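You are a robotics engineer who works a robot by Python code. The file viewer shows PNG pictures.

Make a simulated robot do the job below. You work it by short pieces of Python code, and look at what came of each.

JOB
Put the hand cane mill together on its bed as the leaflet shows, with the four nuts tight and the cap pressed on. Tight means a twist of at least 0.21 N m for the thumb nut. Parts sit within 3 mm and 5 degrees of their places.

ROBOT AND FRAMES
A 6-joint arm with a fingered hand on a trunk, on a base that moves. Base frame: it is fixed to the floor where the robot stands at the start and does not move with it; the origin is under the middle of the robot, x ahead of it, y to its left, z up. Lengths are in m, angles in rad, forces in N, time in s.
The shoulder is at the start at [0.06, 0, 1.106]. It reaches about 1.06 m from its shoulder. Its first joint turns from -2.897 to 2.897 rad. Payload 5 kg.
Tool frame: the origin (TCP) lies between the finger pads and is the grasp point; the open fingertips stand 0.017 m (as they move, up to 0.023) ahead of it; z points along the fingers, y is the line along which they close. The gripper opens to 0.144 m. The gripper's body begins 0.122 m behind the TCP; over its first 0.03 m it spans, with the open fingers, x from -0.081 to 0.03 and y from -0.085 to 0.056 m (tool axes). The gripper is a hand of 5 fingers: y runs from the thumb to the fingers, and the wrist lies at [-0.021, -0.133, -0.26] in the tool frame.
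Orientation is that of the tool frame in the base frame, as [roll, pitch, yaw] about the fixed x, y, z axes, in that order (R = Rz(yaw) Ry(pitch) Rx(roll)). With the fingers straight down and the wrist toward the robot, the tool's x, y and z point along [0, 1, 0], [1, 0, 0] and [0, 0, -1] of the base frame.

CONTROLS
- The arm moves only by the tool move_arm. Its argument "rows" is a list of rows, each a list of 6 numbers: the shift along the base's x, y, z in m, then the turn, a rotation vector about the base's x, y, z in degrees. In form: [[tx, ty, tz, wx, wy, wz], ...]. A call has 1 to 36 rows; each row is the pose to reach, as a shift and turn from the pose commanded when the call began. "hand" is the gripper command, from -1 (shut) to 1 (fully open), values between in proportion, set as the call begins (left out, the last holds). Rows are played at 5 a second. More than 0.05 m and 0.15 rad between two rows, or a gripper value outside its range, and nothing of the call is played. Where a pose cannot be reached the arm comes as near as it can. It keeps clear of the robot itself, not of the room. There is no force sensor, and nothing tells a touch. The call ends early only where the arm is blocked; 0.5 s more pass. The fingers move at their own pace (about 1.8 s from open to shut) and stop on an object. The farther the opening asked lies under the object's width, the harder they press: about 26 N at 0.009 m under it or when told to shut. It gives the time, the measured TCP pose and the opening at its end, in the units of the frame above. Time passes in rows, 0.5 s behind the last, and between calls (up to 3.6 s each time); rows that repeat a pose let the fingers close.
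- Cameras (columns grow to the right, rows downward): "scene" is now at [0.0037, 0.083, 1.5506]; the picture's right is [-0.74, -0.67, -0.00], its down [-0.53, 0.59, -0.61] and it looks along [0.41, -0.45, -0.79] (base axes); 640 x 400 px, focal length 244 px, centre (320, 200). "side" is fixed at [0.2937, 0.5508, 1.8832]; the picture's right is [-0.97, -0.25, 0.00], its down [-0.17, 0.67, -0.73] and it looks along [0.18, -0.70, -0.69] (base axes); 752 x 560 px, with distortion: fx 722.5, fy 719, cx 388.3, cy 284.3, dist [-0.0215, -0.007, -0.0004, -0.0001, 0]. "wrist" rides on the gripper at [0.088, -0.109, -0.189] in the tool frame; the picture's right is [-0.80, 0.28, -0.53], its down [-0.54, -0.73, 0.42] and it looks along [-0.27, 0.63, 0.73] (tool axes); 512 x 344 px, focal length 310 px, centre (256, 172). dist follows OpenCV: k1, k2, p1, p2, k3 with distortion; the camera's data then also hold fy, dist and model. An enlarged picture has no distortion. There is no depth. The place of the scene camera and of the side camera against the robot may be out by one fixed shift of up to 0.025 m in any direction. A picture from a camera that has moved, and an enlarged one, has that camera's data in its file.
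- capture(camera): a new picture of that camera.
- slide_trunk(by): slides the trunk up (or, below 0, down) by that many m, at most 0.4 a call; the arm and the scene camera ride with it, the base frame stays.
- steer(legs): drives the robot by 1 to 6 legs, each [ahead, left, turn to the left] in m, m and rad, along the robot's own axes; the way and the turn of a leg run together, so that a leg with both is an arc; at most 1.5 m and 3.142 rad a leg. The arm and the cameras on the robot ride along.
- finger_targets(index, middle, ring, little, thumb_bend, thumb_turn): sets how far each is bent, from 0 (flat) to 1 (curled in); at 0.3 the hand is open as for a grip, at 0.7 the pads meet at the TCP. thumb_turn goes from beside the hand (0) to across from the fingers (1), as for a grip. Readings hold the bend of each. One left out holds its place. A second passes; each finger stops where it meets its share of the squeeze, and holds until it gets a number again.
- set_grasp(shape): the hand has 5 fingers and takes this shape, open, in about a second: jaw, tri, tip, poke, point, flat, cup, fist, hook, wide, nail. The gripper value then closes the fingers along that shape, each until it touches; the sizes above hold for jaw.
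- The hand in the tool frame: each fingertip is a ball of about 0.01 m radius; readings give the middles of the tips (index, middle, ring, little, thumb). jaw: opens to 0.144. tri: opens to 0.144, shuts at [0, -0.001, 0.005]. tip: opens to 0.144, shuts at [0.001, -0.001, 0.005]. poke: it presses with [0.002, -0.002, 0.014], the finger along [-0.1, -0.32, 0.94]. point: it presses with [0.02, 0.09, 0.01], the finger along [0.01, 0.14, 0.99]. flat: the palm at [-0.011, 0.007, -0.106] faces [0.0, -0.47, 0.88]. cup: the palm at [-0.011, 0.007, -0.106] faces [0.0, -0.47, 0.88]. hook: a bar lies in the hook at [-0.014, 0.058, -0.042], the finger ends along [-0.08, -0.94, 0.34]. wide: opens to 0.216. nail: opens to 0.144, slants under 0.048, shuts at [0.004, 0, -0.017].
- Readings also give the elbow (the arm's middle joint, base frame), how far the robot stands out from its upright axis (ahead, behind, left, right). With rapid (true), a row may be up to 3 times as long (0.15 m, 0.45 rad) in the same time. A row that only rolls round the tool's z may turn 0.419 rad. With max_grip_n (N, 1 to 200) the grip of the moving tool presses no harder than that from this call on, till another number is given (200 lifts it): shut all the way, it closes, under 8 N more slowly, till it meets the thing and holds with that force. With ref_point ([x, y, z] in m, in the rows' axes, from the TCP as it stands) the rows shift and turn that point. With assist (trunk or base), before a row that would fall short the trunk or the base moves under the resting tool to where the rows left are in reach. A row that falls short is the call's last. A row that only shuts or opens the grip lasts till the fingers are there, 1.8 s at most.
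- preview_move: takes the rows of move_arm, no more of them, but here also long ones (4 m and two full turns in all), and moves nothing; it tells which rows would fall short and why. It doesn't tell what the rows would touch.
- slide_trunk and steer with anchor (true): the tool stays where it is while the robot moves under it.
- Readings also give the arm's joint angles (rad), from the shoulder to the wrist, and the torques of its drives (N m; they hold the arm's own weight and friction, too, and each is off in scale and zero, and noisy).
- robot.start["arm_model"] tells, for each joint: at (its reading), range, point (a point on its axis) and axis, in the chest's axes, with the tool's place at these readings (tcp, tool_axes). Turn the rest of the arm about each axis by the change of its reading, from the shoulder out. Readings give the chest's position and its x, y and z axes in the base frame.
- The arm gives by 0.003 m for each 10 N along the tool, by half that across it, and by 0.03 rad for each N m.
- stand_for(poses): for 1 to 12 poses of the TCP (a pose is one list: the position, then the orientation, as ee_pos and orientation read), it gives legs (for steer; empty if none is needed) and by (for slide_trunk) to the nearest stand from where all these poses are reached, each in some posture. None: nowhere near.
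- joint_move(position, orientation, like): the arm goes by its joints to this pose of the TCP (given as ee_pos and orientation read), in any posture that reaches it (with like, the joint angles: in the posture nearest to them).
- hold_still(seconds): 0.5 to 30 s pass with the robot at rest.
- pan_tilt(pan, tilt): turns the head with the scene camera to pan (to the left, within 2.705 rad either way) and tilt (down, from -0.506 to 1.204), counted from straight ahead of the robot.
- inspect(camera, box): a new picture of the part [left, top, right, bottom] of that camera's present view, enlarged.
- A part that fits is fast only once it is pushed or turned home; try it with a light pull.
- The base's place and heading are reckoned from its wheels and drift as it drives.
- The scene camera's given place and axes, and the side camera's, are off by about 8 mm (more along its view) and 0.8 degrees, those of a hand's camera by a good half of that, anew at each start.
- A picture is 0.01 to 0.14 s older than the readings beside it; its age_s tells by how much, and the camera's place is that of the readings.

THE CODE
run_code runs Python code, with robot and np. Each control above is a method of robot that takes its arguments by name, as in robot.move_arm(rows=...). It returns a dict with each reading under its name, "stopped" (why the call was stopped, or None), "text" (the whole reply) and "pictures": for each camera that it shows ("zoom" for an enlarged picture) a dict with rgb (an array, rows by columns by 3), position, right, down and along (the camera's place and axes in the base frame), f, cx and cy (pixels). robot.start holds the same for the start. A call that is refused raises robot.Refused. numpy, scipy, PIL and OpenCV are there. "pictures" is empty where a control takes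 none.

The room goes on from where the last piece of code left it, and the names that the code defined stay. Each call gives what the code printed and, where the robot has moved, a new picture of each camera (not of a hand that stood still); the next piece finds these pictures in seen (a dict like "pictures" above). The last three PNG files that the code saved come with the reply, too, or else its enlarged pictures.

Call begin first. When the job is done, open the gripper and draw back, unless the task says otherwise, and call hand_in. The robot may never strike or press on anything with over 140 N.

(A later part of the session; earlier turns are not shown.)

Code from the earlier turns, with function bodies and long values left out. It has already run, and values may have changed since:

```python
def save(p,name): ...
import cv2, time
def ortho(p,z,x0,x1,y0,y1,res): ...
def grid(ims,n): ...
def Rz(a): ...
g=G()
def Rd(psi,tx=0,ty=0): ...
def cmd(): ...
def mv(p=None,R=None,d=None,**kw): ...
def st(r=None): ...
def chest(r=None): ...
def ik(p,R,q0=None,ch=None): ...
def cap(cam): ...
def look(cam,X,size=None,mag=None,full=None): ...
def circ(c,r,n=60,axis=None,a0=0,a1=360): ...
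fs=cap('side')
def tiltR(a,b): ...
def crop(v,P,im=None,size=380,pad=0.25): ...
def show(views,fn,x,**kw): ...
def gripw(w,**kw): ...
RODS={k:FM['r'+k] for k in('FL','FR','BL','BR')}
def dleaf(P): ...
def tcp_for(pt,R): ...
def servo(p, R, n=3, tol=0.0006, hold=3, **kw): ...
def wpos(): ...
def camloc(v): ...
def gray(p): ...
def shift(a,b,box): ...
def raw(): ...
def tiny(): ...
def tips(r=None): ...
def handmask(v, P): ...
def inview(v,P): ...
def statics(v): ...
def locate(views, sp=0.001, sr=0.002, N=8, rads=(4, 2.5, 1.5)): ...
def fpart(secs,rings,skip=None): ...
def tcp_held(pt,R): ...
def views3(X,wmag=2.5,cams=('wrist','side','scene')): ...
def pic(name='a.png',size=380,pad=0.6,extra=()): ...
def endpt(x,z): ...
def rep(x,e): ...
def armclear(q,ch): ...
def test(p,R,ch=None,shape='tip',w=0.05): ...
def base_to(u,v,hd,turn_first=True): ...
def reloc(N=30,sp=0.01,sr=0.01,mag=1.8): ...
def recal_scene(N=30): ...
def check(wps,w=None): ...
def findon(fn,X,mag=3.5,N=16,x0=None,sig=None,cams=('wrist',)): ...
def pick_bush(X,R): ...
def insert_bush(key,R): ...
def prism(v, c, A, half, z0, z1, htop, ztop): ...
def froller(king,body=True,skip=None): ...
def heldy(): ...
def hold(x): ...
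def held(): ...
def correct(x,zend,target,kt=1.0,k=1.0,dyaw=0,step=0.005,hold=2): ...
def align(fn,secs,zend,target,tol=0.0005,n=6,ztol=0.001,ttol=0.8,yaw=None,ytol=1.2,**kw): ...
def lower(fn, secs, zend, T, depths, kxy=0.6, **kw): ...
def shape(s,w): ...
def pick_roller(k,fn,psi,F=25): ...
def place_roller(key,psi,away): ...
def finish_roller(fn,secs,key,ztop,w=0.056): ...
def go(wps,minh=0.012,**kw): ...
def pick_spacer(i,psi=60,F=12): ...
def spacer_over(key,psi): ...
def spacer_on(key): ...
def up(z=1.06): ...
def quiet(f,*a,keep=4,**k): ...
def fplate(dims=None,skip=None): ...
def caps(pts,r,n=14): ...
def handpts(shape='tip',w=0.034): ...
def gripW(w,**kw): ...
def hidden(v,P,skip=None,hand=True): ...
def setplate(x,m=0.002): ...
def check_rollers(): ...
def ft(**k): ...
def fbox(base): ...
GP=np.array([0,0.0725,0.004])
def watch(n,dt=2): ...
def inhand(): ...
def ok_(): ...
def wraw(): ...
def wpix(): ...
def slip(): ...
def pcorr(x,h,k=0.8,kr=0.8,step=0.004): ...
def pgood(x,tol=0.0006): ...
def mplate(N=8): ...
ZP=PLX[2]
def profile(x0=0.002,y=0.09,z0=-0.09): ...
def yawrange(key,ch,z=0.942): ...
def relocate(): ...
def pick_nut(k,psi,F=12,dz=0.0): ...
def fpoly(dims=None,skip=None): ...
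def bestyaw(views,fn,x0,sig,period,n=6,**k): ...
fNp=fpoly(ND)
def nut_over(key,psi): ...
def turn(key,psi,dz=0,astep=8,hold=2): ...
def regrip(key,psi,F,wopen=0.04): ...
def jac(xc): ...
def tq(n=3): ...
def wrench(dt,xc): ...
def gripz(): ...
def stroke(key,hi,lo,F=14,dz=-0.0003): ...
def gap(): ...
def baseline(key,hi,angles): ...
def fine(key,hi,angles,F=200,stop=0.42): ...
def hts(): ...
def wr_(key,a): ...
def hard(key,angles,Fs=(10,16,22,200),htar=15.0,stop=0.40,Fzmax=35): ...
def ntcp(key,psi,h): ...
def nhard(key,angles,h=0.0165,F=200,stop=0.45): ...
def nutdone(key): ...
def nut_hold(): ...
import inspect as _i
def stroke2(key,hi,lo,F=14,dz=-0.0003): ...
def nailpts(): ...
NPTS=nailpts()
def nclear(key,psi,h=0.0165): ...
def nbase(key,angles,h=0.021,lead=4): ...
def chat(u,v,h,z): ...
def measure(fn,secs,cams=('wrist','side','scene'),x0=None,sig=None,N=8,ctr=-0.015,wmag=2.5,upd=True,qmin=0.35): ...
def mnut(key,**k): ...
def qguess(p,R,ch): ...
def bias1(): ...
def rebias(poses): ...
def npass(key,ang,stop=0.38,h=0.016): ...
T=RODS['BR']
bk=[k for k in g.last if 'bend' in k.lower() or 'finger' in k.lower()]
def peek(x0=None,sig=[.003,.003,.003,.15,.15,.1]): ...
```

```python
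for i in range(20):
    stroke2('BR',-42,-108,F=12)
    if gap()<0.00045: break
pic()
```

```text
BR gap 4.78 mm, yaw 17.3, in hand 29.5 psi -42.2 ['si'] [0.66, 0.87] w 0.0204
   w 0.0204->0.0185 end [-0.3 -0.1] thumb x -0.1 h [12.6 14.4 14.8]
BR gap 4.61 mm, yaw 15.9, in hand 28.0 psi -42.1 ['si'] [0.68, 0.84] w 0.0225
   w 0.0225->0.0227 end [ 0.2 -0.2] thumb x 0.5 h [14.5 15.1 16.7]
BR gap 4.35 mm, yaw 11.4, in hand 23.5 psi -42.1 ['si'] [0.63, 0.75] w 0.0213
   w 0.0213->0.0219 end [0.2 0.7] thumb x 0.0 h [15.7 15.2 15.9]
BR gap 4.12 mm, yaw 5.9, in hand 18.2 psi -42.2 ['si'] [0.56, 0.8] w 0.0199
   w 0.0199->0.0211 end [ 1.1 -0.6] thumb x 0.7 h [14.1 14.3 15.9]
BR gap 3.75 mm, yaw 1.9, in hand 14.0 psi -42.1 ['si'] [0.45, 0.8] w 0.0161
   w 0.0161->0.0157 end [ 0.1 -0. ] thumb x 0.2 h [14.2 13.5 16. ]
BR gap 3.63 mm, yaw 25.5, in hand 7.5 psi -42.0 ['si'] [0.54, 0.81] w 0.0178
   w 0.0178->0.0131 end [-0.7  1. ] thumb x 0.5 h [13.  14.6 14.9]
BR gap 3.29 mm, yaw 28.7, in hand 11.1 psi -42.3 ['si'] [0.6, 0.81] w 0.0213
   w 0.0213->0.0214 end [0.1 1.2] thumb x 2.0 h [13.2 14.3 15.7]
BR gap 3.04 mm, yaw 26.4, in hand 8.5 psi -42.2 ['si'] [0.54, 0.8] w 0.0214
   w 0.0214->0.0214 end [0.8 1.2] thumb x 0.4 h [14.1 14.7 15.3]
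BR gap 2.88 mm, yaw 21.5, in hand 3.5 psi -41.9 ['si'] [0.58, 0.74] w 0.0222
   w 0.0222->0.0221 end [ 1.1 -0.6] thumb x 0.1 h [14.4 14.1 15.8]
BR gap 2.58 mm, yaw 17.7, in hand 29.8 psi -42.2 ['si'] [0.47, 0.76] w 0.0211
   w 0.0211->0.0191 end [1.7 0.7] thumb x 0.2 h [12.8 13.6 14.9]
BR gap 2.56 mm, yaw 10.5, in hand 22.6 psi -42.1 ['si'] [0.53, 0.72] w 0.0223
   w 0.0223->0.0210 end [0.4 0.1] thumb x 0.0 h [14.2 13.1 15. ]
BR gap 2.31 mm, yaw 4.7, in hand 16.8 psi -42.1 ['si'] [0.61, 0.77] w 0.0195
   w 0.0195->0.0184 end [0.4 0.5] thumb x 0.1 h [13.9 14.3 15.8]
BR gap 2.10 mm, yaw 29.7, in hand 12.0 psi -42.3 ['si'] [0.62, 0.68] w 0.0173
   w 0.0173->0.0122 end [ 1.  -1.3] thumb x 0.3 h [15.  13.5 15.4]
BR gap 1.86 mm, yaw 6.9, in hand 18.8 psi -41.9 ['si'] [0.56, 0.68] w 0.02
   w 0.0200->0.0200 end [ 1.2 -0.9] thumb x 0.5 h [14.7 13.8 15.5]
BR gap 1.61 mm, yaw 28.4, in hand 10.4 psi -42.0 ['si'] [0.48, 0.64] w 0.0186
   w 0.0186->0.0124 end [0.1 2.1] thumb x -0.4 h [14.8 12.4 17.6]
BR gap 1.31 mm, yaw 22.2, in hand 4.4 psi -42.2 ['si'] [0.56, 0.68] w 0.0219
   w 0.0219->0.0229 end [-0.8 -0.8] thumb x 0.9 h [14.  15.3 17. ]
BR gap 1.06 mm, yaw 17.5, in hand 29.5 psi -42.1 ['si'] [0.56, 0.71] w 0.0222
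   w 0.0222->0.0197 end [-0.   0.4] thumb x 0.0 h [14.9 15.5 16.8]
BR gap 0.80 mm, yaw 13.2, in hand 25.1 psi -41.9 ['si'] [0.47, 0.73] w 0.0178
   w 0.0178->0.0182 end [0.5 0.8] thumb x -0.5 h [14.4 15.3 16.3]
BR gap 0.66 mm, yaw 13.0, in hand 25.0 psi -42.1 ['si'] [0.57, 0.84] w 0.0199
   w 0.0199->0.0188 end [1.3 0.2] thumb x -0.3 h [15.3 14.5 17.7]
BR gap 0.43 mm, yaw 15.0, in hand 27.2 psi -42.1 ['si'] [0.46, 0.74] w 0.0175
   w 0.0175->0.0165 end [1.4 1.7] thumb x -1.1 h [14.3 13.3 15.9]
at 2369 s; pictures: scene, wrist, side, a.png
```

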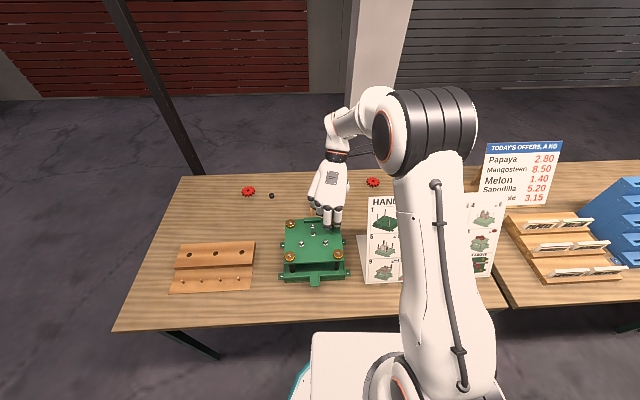

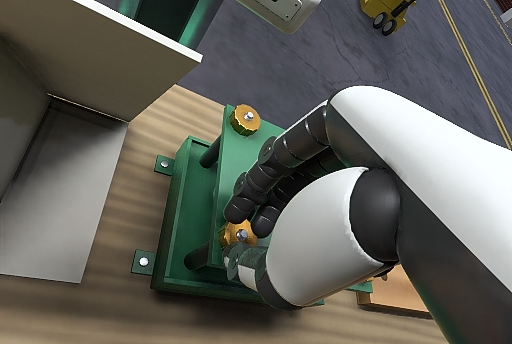

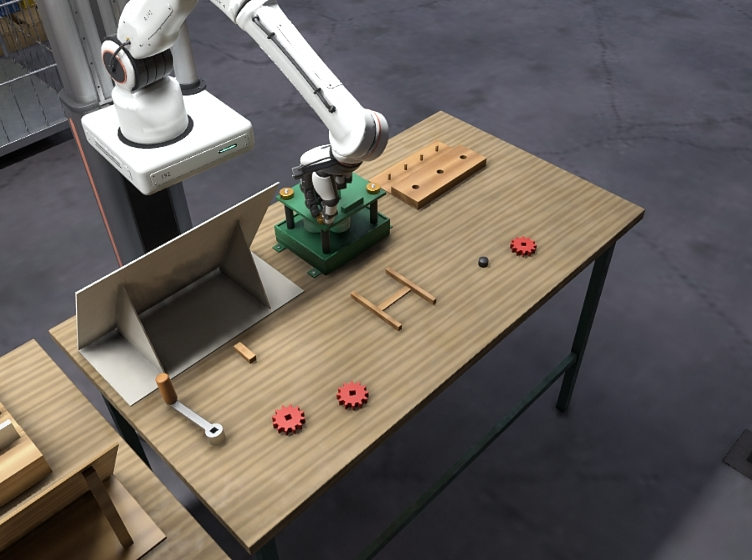

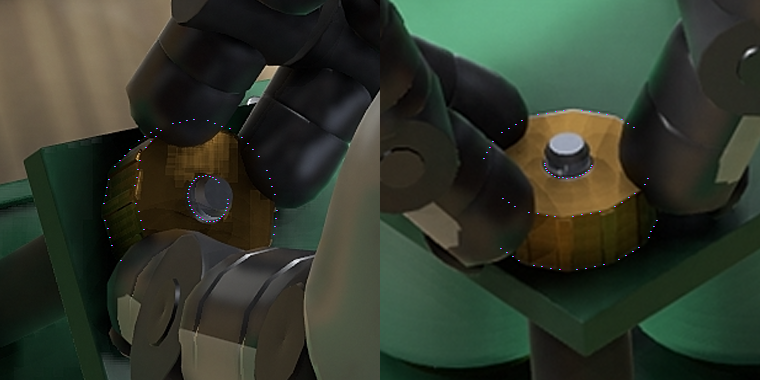

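```python
HB=0.0142
for i in range(2): stroke2('BR',-42,-108,F=12)
gripw(0.044,hold=5);mv(d=[0,0,0.004],hold=0);turn('BR',-60,hold=0);mv(d=[0,0,0.08],step=0.015)
mnut('BR')
for psi in range(86,38,-4):
    P=NPTS@Rd(psi).T+ntcp('BR',psi,0.016);q,e=ik(ntcp('BR',psi,0.016),Rd(psi),qguess(ntcp('BR',psi,0.016),Rd(psi),chest()));print(psi,nclear('BR',psi,0.016),'leaf %.3f'%dleaf(P),np.round(q,2))
pic()
```

```text
BR gap 0.14 mm, yaw 19.5, in hand 1.8 psi -42.3 ['si'] [0.41, 0.81] w 0.0135
   w 0.0135->0.0115 end [ 1.8 -1.1] thumb x -3.7 h [18.5 17.1 22.2]
BR gap 0.10 mm, yaw 2.9, in hand 14.9 psi -42.0 ['si'] [0.45, 0.9] w 0.0132
   w 0.0132->0.0119 end [ 0.7 -0.3] thumb x -1.9 h [18.7 17.  20.3]
BR gap 0.13 mm, yaw 27.8, in hand 27.9 psi -60.1 ['si'] [0.65, 0.93] w 0.044
86 0.013 leaf leaf 0.013 [-0.29  0.13  0.    2.43 -1.9   0.2   2.03]
82 0.011 shaftR leaf 0.013 [-0.32  0.14  0.    2.43 -1.77  0.26  1.96]
78 0.008 shaftR leaf 0.013 [-0.34  0.14  0.    2.42 -1.69  0.32  1.92]
74 0.006 shaftR leaf 0.011 [-0.37  0.15  0.    2.41 -1.61  0.39  1.9 ]
70 0.004 shaftR leaf 0.010 [-0.39  0.16  0.    2.4  -1.56  0.45  1.88]
66 0.004 shaftR leaf 0.009 [-0.41  0.17  0.    2.38 -1.5   0.51  1.88]
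62 0.004 shaftR leaf 0.008 [-0.44  0.18  0.    2.37 -1.46  0.56  1.88]
58 0.005 shaftR leaf 0.008 [-0.46  0.19  0.    2.35 -1.42  0.62  1.88]
54 0.006 shaftR leaf 0.010 [-0.47  0.21  0.    2.33 -1.38  0.68  1.89]
50 0.009 shaftR leaf 0.011 [-0.49  0.22  0.    2.31 -1.34  0.74  1.89]
46 0.008 shaftK leaf 0.013 [-0.5   0.24  0.    2.28 -1.31  0.79  1.9 ]
42 0.004 shaftK leaf 0.015 [-0.51  0.26  0.    2.26 -1.27  0.84  1.91]
at 2398 s; pictures: scene, wrist, side, a.png
```

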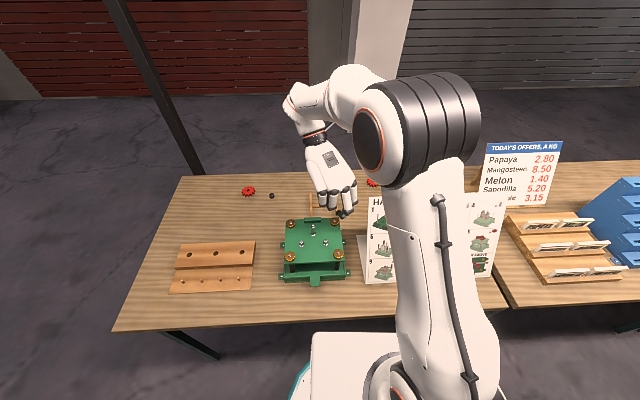

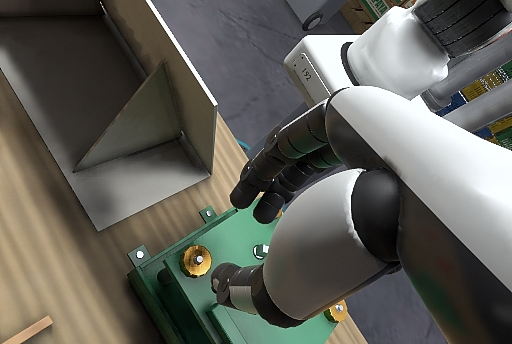

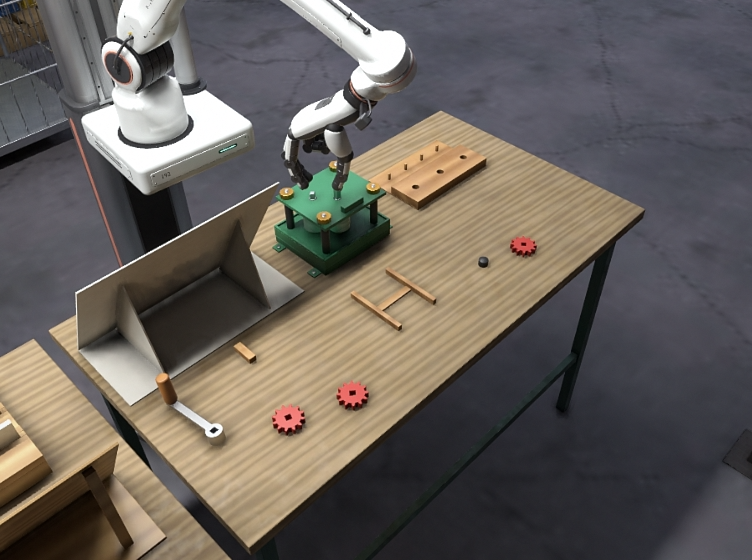

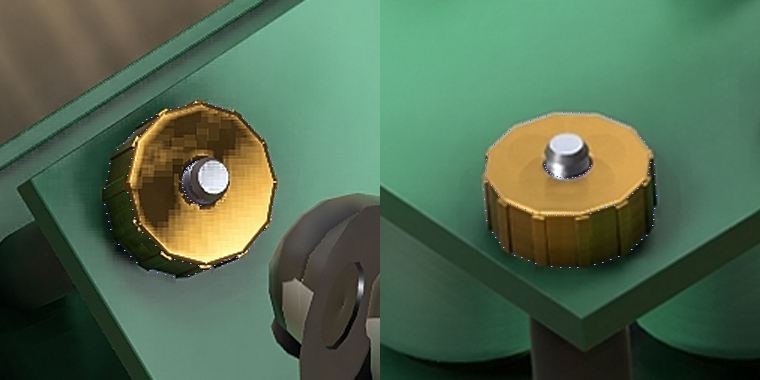

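```python
go([([0.63,0.26,1.06],Rd(-60)),([0.63,0.26,1.06],Rd(60))],astep=7)
g.last=robot.set_grasp(shape='nail');g.shape='tip';gripw(0.04)
go([(ntcp('BR',70,0.075),Rd(70))],step=0.012,minh=0.007)
p=cmd()[0];d=rebias([(ntcp('BR',a,0.075),a) for a in (78,66,54,46,60,72)])
g.off[:]=0
servo(ntcp('BR',78,0.04),Rd(78),n=2,step=0.008);st();tiny()
```

```text
[ 2.1  2.  -1.1] (0.69, 787)
[ 1.7  0.7 -0.3] (0.63, 641)
[ 1.3  1.7 -2.8] (0.65, 248)
[ 0.1  0.8 -0.8] (0.63, 257)
[ 1.1 -0.  -2.2] (0.65, 263)
[0.6 0.4 0.3] (0.7, 707)
rebased [ 1.2  0.9 -1.2]
t2418 p [0.6761 0.2599 0.9485] psi 78.0 err mm [ 0.6  1.  -1.1] deg [-0.14 -0.21  0.05] w 0.0393 q [-0.35  0.08  0.    2.41 -1.44  0.34  1.66] chest z 1.1619
at 2418 s; pictures: scene, wrist, side, t.png
```

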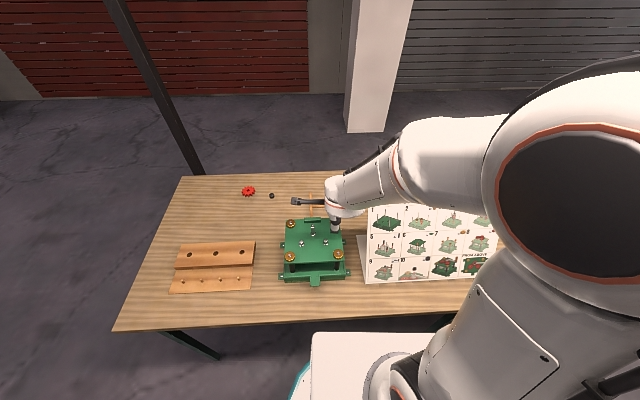

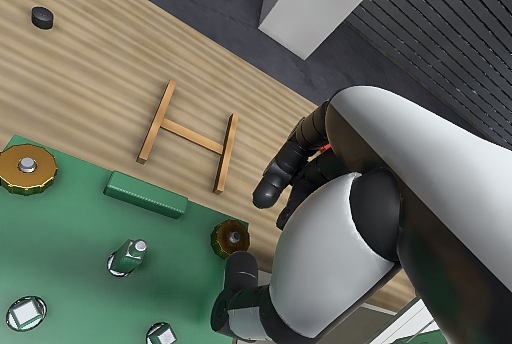

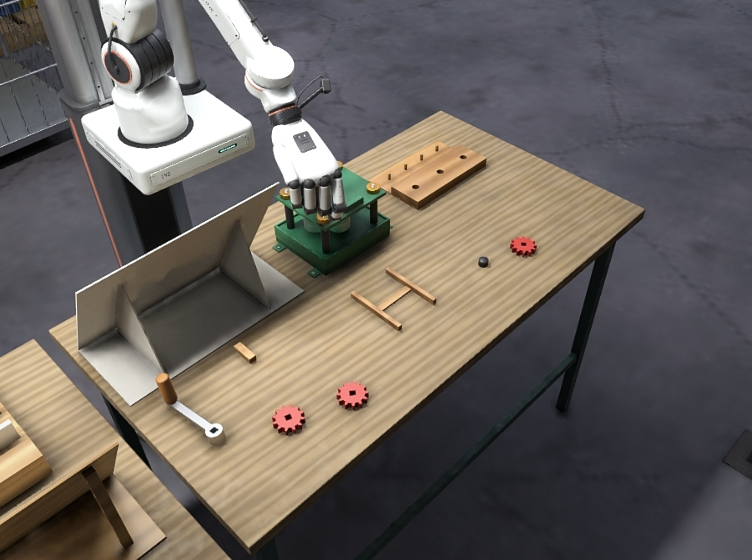

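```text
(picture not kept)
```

```python
ang=[78,70,62,54,46]
nbase('BR',ang,lead=3);turn('BR',78,astep=4)
M_=nhard('BR',ang,h=0.0165,stop=0.39)
if max(M_)<0.39: M_=npass('BR',ang,stop=0.39,h=0.0165)
tiny()
```

```text
open h [14.1 16.3]
78 Mz 0.07 F [-0.3 -0.3 -2.5] index [ 3.6 21.3] thumb [  2.9 -21.5] h [16.4 18.9] w 0.0217
70 Mz -0.16 F [ 2.5  0.8 -3.5] index [ 4.2 19.1] thumb [  1.5 -22. ] h [16. 18.] w 0.0209
62 Mz -0.30 F [-0.8 -1.8 -0.8] index [ 4.2 19.1] thumb [ -0.2 -22.5] h [16.3 18.4] w 0.0207
54 Mz -0.40 F [-1.9 -2.3 -1.5] index [ 3.3 21.6] thumb [  2.2 -21.9] h [17.  19.3] w 0.0201
at 2448 s; pictures: scene, wrist, side, t.png
```

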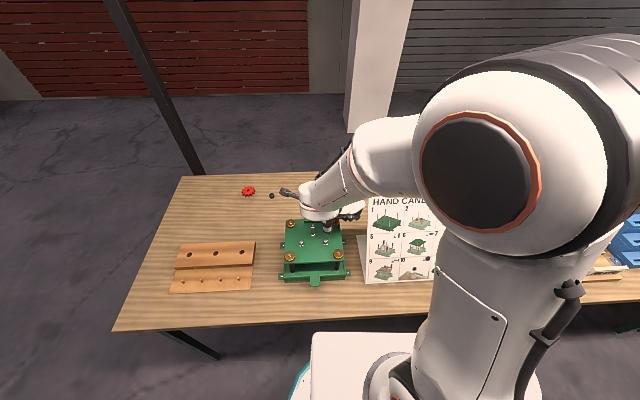

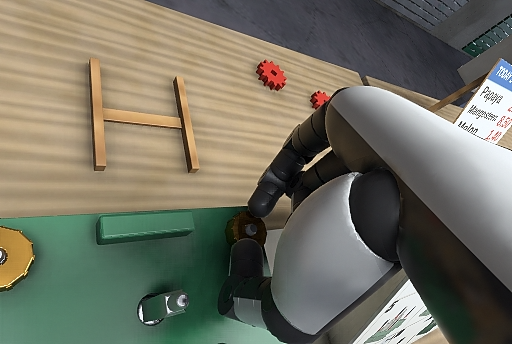

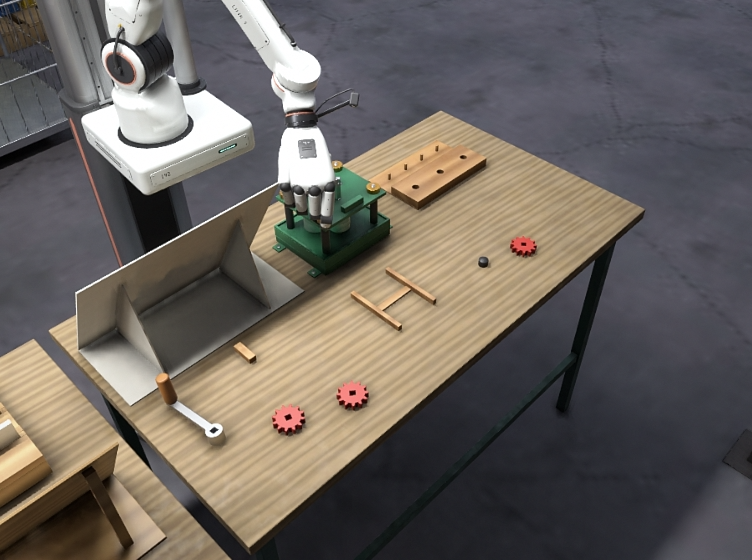

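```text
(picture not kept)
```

```python
turn('BR',46,astep=4);print(np.round(wr_('BR',46),2))
gripw(0.042,hold=5);mv(d=[0,0,0.003],hold=0);turn('BR',54,astep=4,hold=0);mv(d=[0,0,0.03],step=0.008,hold=1);mv(d=[-0.005,0,0.04],step=0.012)
mnut('BR');nutdone('BR');pic()
for psi in range(70,-21,-10):
    q,e=ik(ntcp('FR',psi,0.016),Rd(psi),qguess(ntcp('FR',psi,0.016),Rd(psi),chest()));print(psi,nclear('FR',psi,0.016),np.round(q,2),round(e,3))
```

```text
[-3.61 -1.77 -2.67 -0.01  0.01 -0.4 ]
BR gap 0.18 mm, yaw 8.9, in hand 14.8 psi 54.0 ['si'] [0.65, 0.96] w 0.0416
70 0.030 shaftR [-0.56 -0.01  0.    2.57 -1.33  0.6   1.73] 0.038
60 0.036 shaftR [-0.63  0.01  0.    2.57 -1.33  0.73  1.87] 0.026
50 0.040 leaf [-0.67  0.02  0.    2.57 -1.3   0.83  1.99] 0.012
40 0.038 leaf [-0.7   0.04  0.    2.55 -1.25  0.92  2.08] 0.0
30 0.032 leaf [-0.71  0.1   0.    2.48 -1.16  1.02  2.11] 0.0
20 0.028 leaf [-0.71  0.15  0.    2.41 -1.09  1.12  2.14] 0.0
10 0.029 leaf [-0.7   0.2   0.    2.34 -1.02  1.21  2.18] 0.0
0 0.025 shaftR [-0.68  0.25  0.    2.28 -0.95  1.3   2.21] 0.0
-10 0.018 shaftR [-0.65  0.29  0.    2.21 -0.89  1.37  2.26] 0.0
-20 0.010 shaftR [-0.61  0.33  0.    2.15 -0.83  1.44  2.3 ] 0.0
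at 2456 s; pictures: scene, wrist, side, a.png
```

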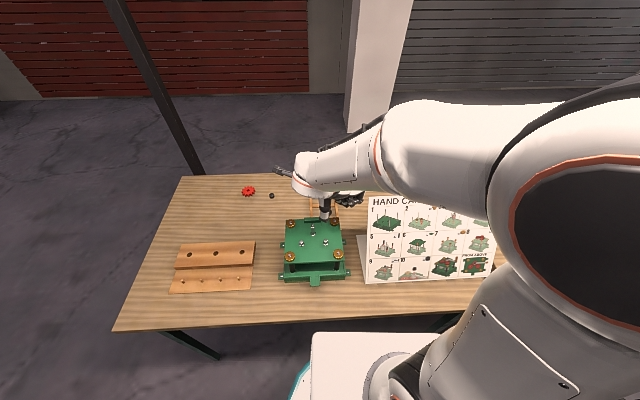

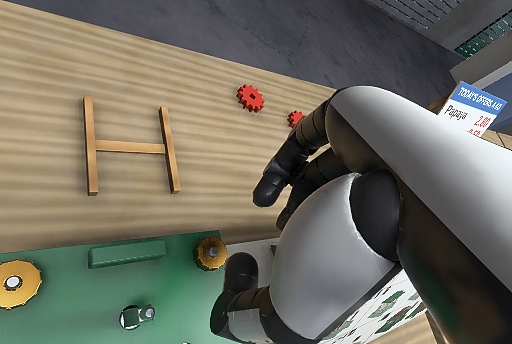

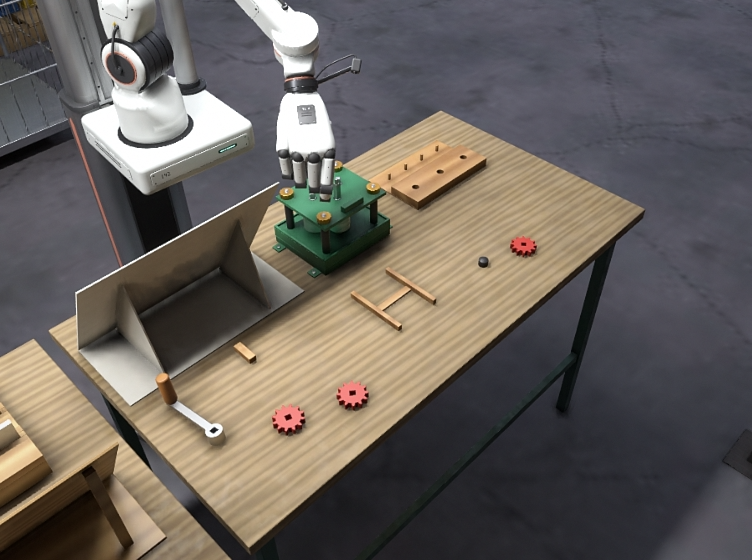

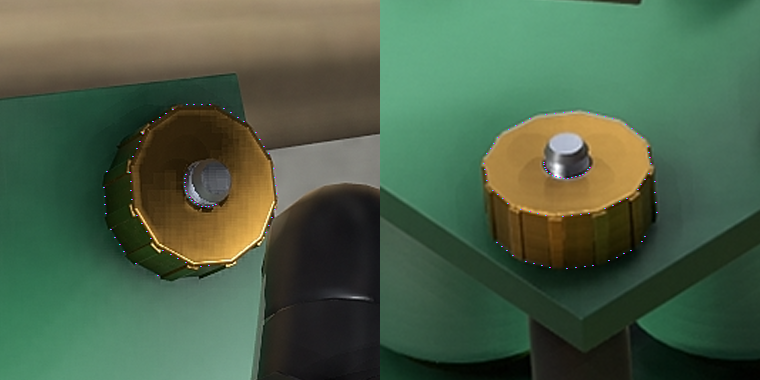

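```python
ang=[24,16,8,0,-8];T=RODS['FR']
go([([0.63,0.24,1.04],Rd(30)),([0.64,0.16,1.03],Rd(20)),(ntcp('FR',20,0.075),Rd(20))],step=0.02,hold=2)
d=rebias([(ntcp('FR',a,0.07),a) for a in (20,5,-8,10)])
g.nx=np.r_[g.solids['nutFR'][0],0,0,0];mnut('FR')
g.off[:]=0;servo(ntcp('FR',26,0.04),Rd(26),n=2,step=0.008)
nbase('FR',ang,lead=3);turn('FR',24,astep=4)
M_=nhard('FR',ang,h=0.0165,stop=0.34)
gripw(0.042,hold=5);mv(d=[0,0,0.03],step=0.008,hold=1);mv(d=[0,0,0.025],R=-8,step=0.012,hold=2);mnut('FR');pic()
```

```text
[ 0.6 -0.3 -0.2] (0.86, 796)
[-0.8  0.1  2.3] (0.81, 979)
[-0.6  0.5  1.2] (0.74, 997)
[-0.3 -0.9  1.1] (0.85, 827)
rebased [-0.3 -0.2  1.1]
FR gap 0.22 mm, yaw 25.7, in hand 15.5 psi 10.1 ['si'] [0.64, 0.92] w 0.0416
open h [15.2 17.1]
24 Mz -0.04 F [-3.2  1.3 -1.4] index [ 5.3 21.4] thumb [  3.5 -22.7] h [14.8 17.7] w 0.0222
16 Mz -0.24 F [-3.4  0.3 -1.8] index [ 5. 22.] thumb [  0.8 -22.2] h [14.2 17.2] w 0.0216
8 Mz -0.49 F [-3.8  0.2 -0.4] index [ 5. 22.] thumb [ -0.5 -22.1] h [15.  17.9] w 0.0213
FR gap 0.16 mm, yaw 19.8, in hand 27.9 psi -8.1 ['si'] [0.77, 0.97] w 0.0417
at 2498 s; pictures: scene, wrist, side, a.png
```

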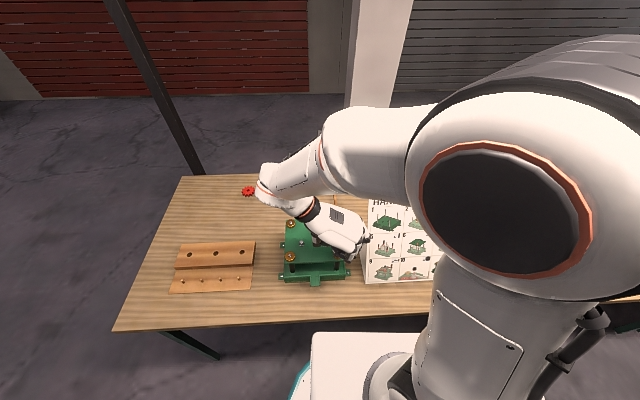

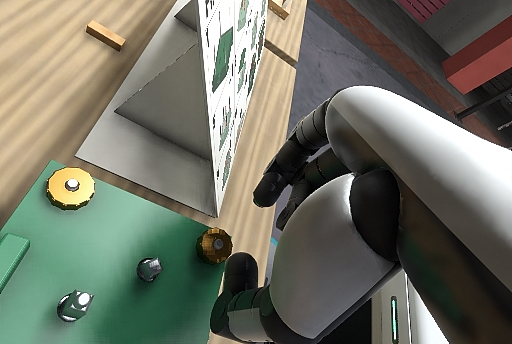

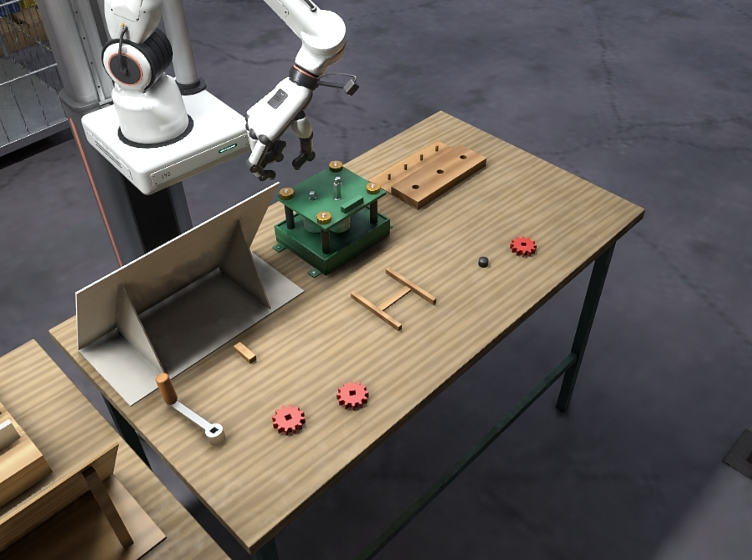

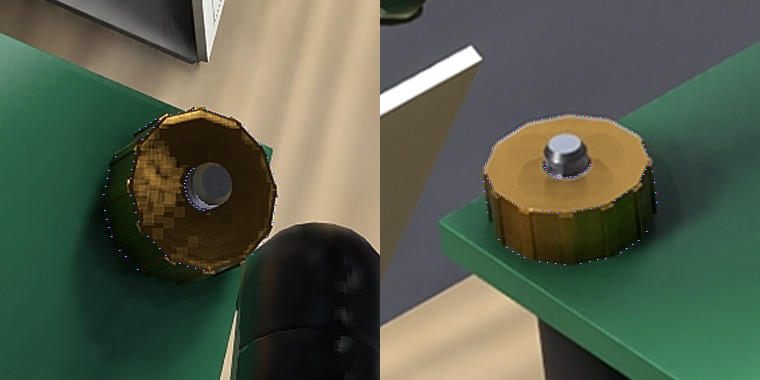

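```python
go([([0.65,0.17,1.04],Rd(0)),([0.66,0.25,1.05],Rd(78))],step=0.02,hold=3);shape('tri',0.07)
f=cap('scene');a=look('scene',[0.87,0.14,0.89],mag=5.5,full=f);b=look('scene',[1.06,0.14,0.89],mag=5.5,full=f)
save(np.hstack([cv2.resize(a.rgb,None,fx=1.4,fy=1.4,interpolation=cv2.INTER_CUBIC),cv2.resize(b.rgb,None,fx=1.4,fy=1.4,interpolation=cv2.INTER_CUBIC)]),'a.png')
print(g.rx)
```

```text
{'K': array([ 0.6006,  0.2218,  0.9168, -0.0008, -0.0007, -1.5692]), 'R': array([ 0.6374,  0.1841,  0.9169, -0.0017,  0.0006,  0.8014]), 'L': array([ 0.5632,  0.1847,  0.9169,  0.0004, -0.0096, -0.7269])}
at 2506 s; pictures: scene, wrist, side, a.png
```

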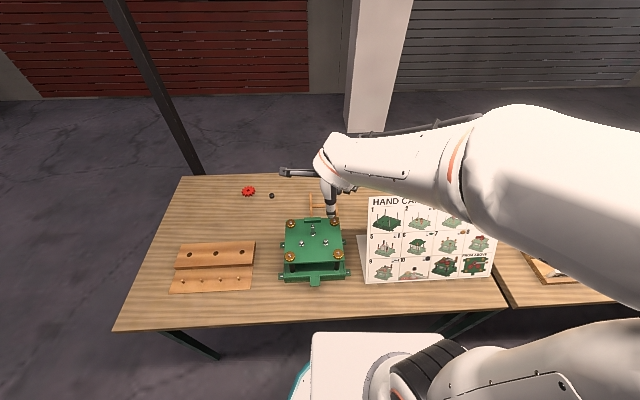

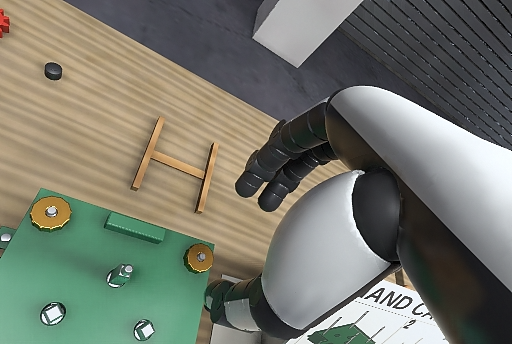

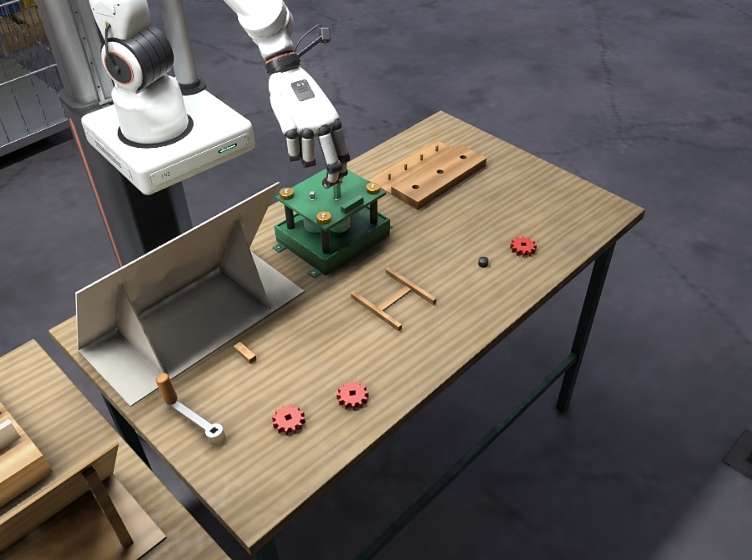

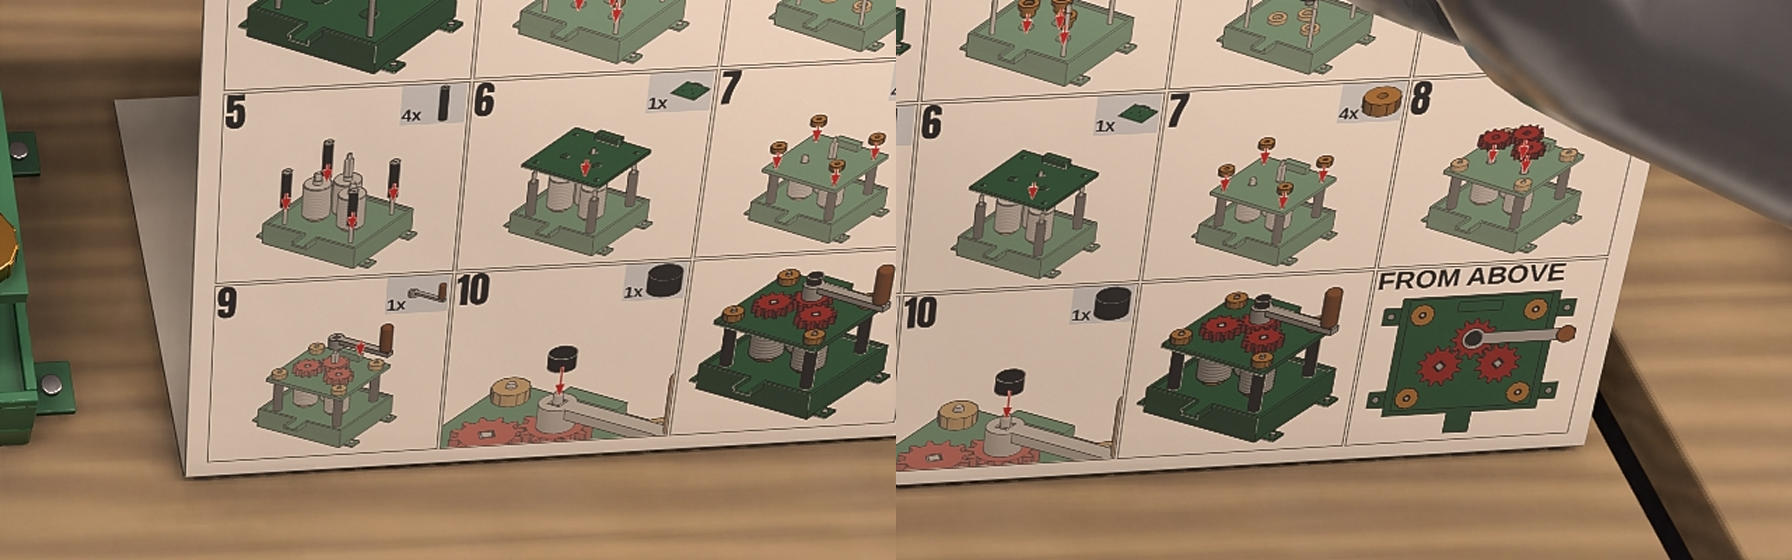

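```python
def shafts(keys='KLR',cams=('wrist','side')):
    ims=[]
    for key in keys:
        fn=froller(key=='K',False);x=measure(fn,[(0.0085,0.046 if key=='K' else 0.0225,0.008)],x0=g.rx[key],upd=False,cams=cams,ctr=0.02,wmag=4,N=6,sig=[.001,.001,.0003,.004,.004,.1]);g.rx[key]=x
        print(key,np.round(x[:3],4),'yaw %.1f'%np.degrees(x[5]),g.q,np.round(np.degrees(g.sd[5]),2));ims+=show(g.vv,fn,x,size=300,pad=0.4)
    save(grid(ims,6),'a.png')
go([([0.66,0.25,1.03],Rd(20))],hold=3)
shafts()
go([([0.66,0.32,1.06],Rd(20)),([0.76,0.46,1.02],Rd(20)),([0.93,0.50,0.93],Rd(20))],step=0.025,hold=3)
GP={'A':np.array([0.321,0.532,0.812]),'B':np.array([0.883,0.562,0.812]),'C':np.array([1.0,0.519,0.812])}
vB=[look('wrist',GP['B'],mag=3),look('side',GP['B'],mag=6,full=fs)];vC=[look('side',GP['C'],mag=6,full=fs)]
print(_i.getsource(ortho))
save(grid([cv2.resize(v.rgb,(640,460)) for v in vB+vC],3),'b.png')
```

```text
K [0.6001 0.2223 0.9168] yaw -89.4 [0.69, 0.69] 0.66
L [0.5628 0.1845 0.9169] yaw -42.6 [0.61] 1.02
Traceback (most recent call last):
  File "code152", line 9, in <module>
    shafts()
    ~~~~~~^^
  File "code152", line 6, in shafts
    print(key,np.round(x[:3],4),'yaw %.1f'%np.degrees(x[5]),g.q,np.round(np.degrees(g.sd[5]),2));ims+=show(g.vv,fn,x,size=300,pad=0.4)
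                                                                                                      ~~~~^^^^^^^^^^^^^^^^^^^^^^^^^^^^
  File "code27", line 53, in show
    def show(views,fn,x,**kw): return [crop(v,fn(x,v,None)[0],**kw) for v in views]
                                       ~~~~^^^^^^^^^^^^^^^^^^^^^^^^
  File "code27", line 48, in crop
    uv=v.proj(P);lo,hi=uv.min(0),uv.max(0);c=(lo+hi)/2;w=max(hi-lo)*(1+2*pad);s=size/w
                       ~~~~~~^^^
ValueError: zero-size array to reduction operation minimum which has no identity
at 2509 s; pictures: scene, wrist, side, 3797_zoom.png, 3800_zoom.png, 3801_zoom.png
```

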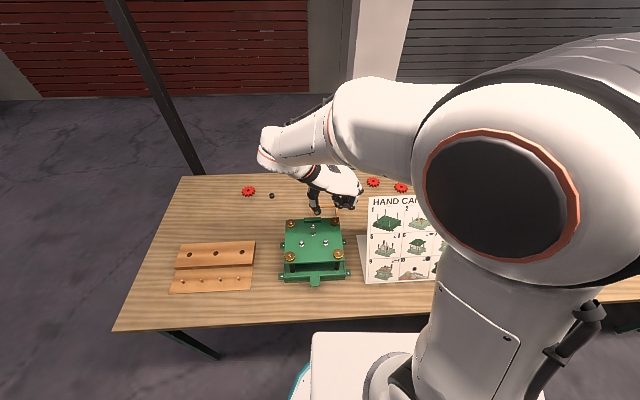

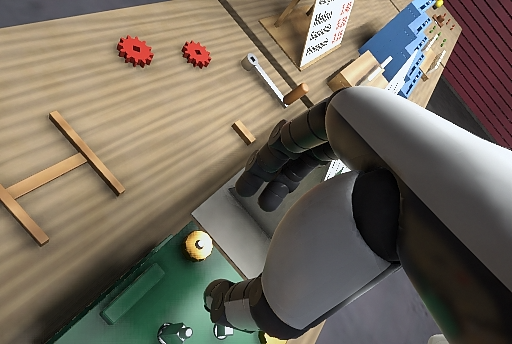

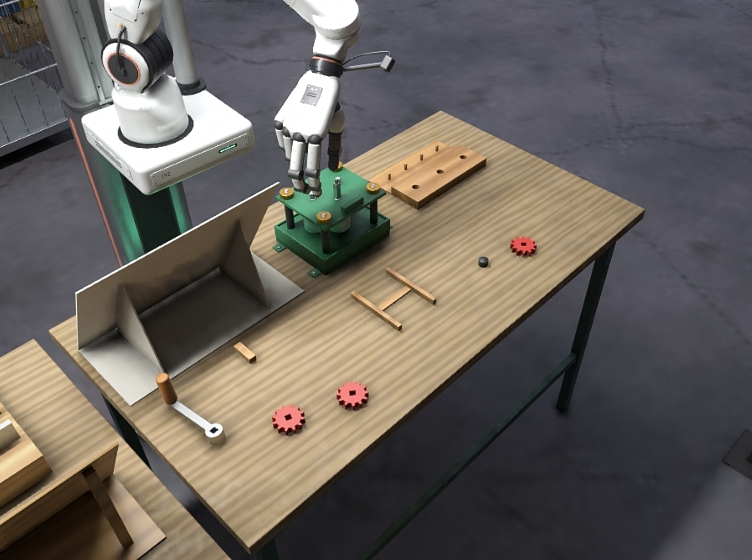

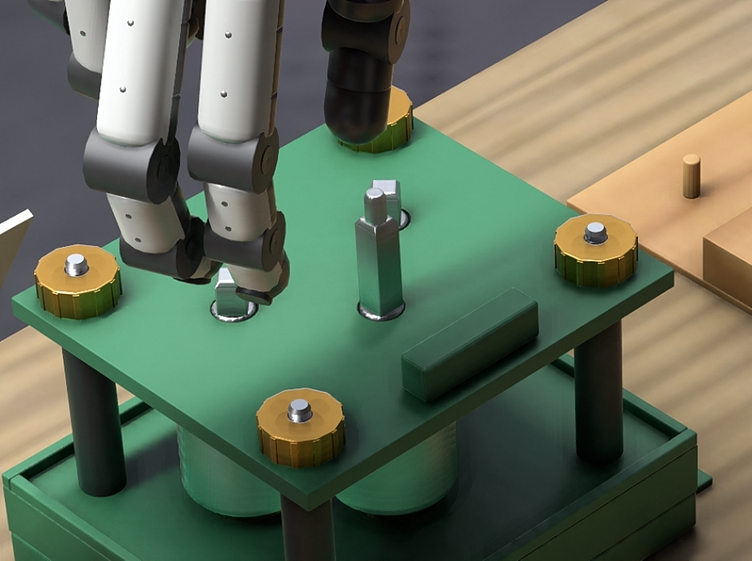

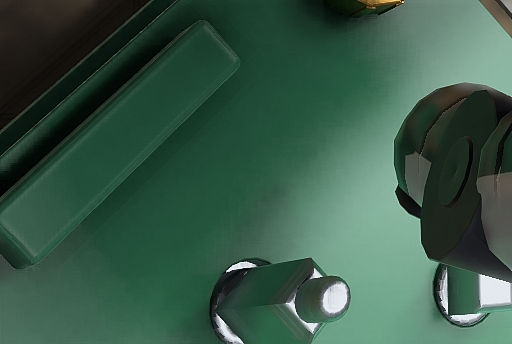

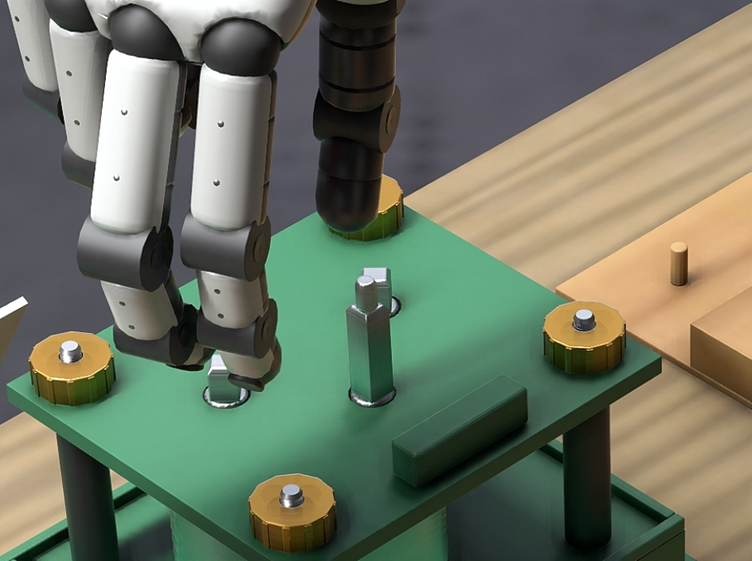

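```python
def show(views,fn,x,**kw):
    out=[]
    for v in views:
        P=fn(x,v,None)[0];out.append(crop(v,P if len(P)>4 else circ(x[:3],0.02)[0],**kw))
    return out
go([([0.58,0.11,1.03],Rd(10))],hold=3)
shafts()
go([([0.58,0.2,1.07],Rd(10)),([0.66,0.32,1.06],Rd(20)),([0.76,0.46,1.02],Rd(20)),([0.93,0.50,0.93],Rd(20))],step=0.025,hold=3)
GP={'A':np.array([0.321,0.532,0.812]),'B':np.array([0.883,0.562,0.812]),'C':np.array([1.0,0.519,0.812])}
vB=[look('wrist',GP['B'],mag=3),look('side',GP['B'],mag=6,full=fs)];vC=[look('side',GP['C'],mag=6,full=fs)]
save(grid([cv2.resize(v.rgb,(620,440)) for v in vB+vC],3),'b.png')
```

```text
K [0.6    0.2222 0.9167] yaw -89.8 [0.61, 0.7] 0.56
L [0.5623 0.1841 0.9166] yaw -43.2 [0.55, 0.51] 0.66
R [0.6378 0.1845 0.9171] yaw 47.8 [0.67, 0.66] 0.69
at 2517 s; pictures: scene, wrist, side, a.png, b.png
```

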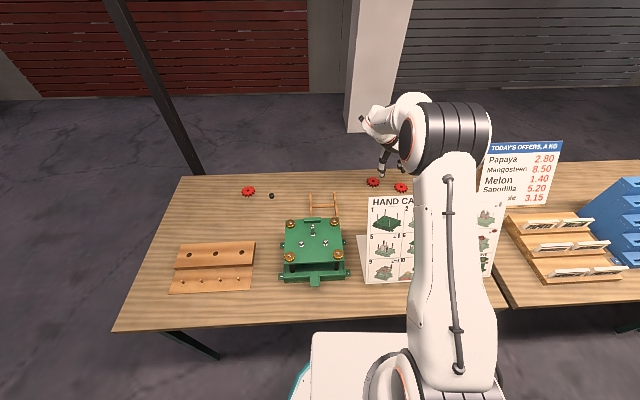

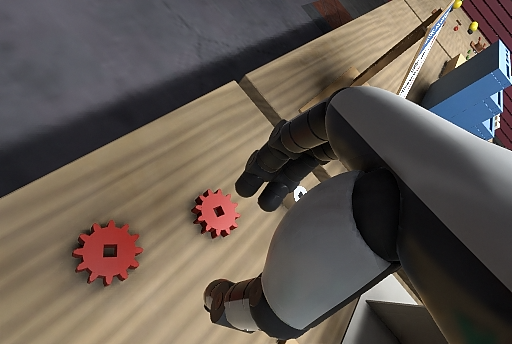

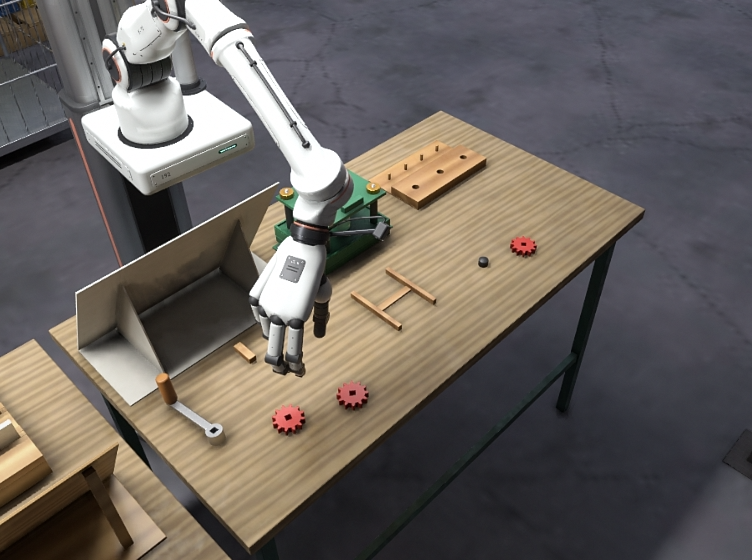

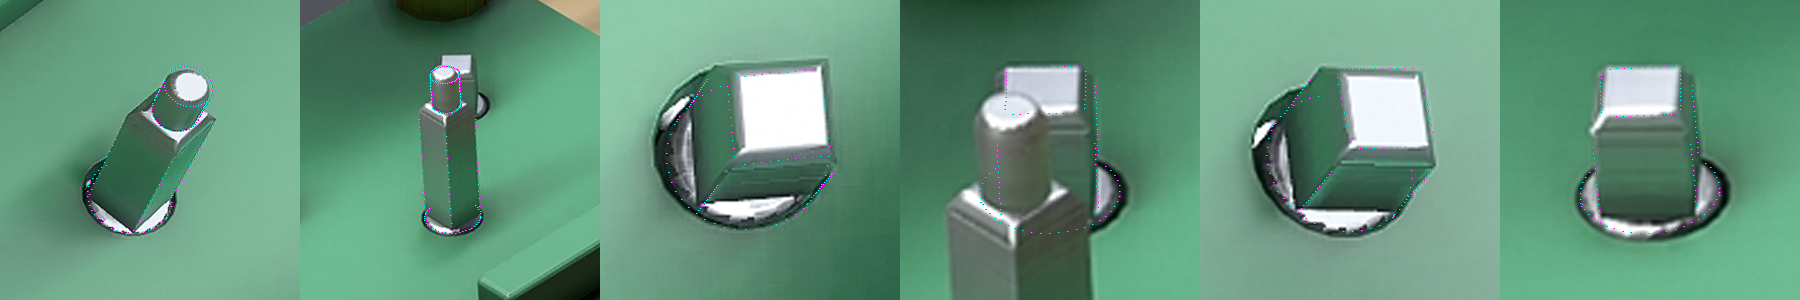

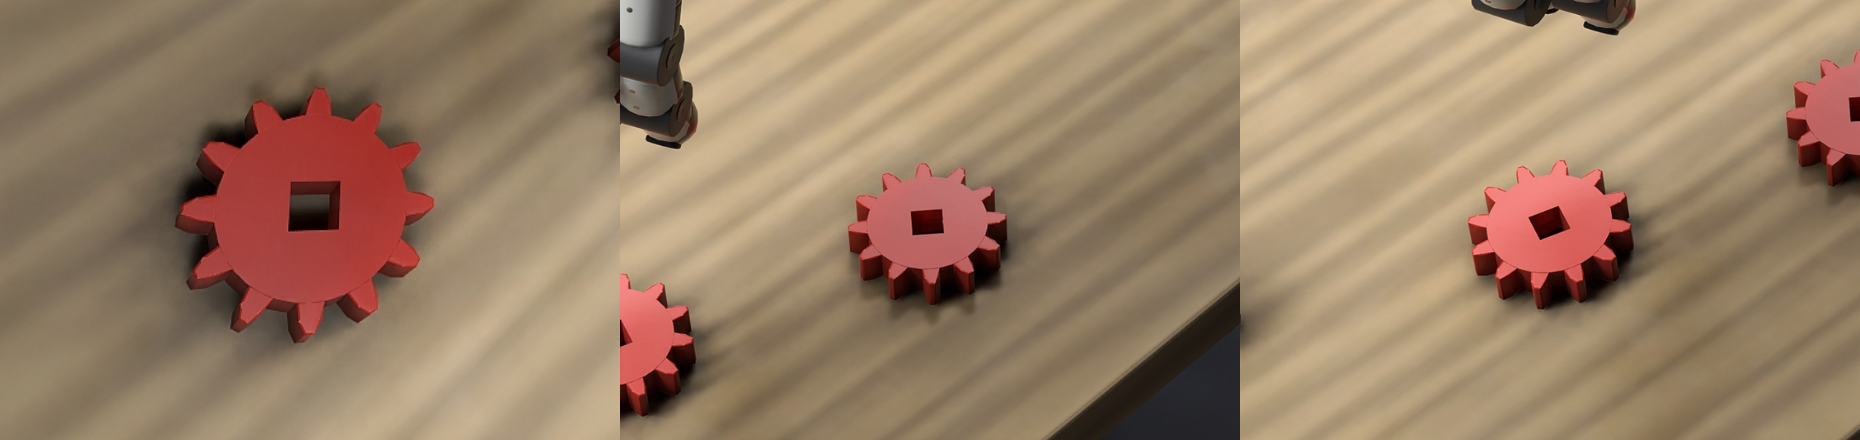

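```python
def vortho(v,c,z,half,res=0.0001):
    xs=np.arange(-half,half,res);X_,Y_=np.meshgrid(c[0]+xs,c[1]-xs);W=np.stack([X_.ravel(),Y_.ravel(),np.full(X_.size,z)],1);uv=v.proj(W).astype(np.float32)-0.5*0
    return cv2.remap(v.rgb,uv[:,0].reshape(X_.shape),uv[:,1].reshape(X_.shape),cv2.INTER_CUBIC)
def fgear(dims=None,skip=None):
    def fn(x,v,m):
        Rr,Rt,w0,wm,w1,h,a=dims if dims is not None else x[6:13];A=tiltR(x[3],x[4])@Rz(x[5]);cam=A.T@(v.C-x[:3]);r0=np.sqrt(Rr**2-w0**2);rm=(r0+Rt)/2
        Ps=[];Ts=[];V=[]
        for k in range(12):
            Q=Rz(np.radians(30*k));c=Q.T@cam;P=[];T_=[]
            for s in (1,-1):
                for (ra,wa,rb,wb) in ((r0,w0,rm,wm),(rm,wm,Rt,w1)):
                    d=np.array([rb-ra,s*(wb-wa),0]);d/=np.linalg.norm(d)
                    for t in (0.3,0.7): P.append([ra+t*(rb-ra),s*(wa+t*(wb-wa)),0]);T_.append(d);V.append(True)
            P.append([Rt,0,0]);T_.append([0,1,0]);V.append(True)
            for b in np.radians([11,15,19]): P.append([Rr*np.cos(b),Rr*np.sin(b),0]);T_.append([-np.sin(b),np.cos(b),0]);V.append(True)
            f=(c[0]-Rt)>0.5*np.hypot(c[0],c[1])
            P.append([Rt,0,-h]);T_.append([0,1,0]);V.append(f)
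            for s in (1,-1):
                d=np.array([Rt-rm,s*(w1-wm),0]);d/=np.linalg.norm(d);n=np.array([-s*d[1],s*d[0],0]);ok=f and n@(c-[Rt,s*w1,0])>0.1*np.hypot(c[0],c[1])
                for t in (0.35,0.75): P.append([rm+t*(Rt-rm),s*(wm+t*(w1-wm)),-h]);T_.append(d);V.append(ok)
                for zz in (0.3,0.6): P.append([Rt,s*w1,-h*zz]);T_.append([0,0,1]);V.append(f and not ok)
            Ps.append(np.array(P)@Q.T);Ts.append(np.array(T_,float)@Q.T)
        for k in range(4):
            Q=Rz(np.pi/2*k);t=np.linspace(-0.8,0.8,9);Ps.append(np.c_[a+0*t,a*t,0*t]@Q.T);Ts.append(np.tile(Q[:,1],(9,1)));V+=[True]*9
        P=np.vstack(Ps)@A.T+x[:3];T_=np.vstack(Ts)@A.T
        if m is None: m=np.array(V)&inview(v,P)&~hidden(v,P,skip)
        return P[m],T_[m],m
    return fn
save(grid([vortho(v,GP['B'],0.812,0.04,0.00013) for v in vB]+[vortho(vC[0],GP['C'],0.812,0.04,0.00013)],3),'a.png')
```

```text
at 2517 s; pictures: a.png
```

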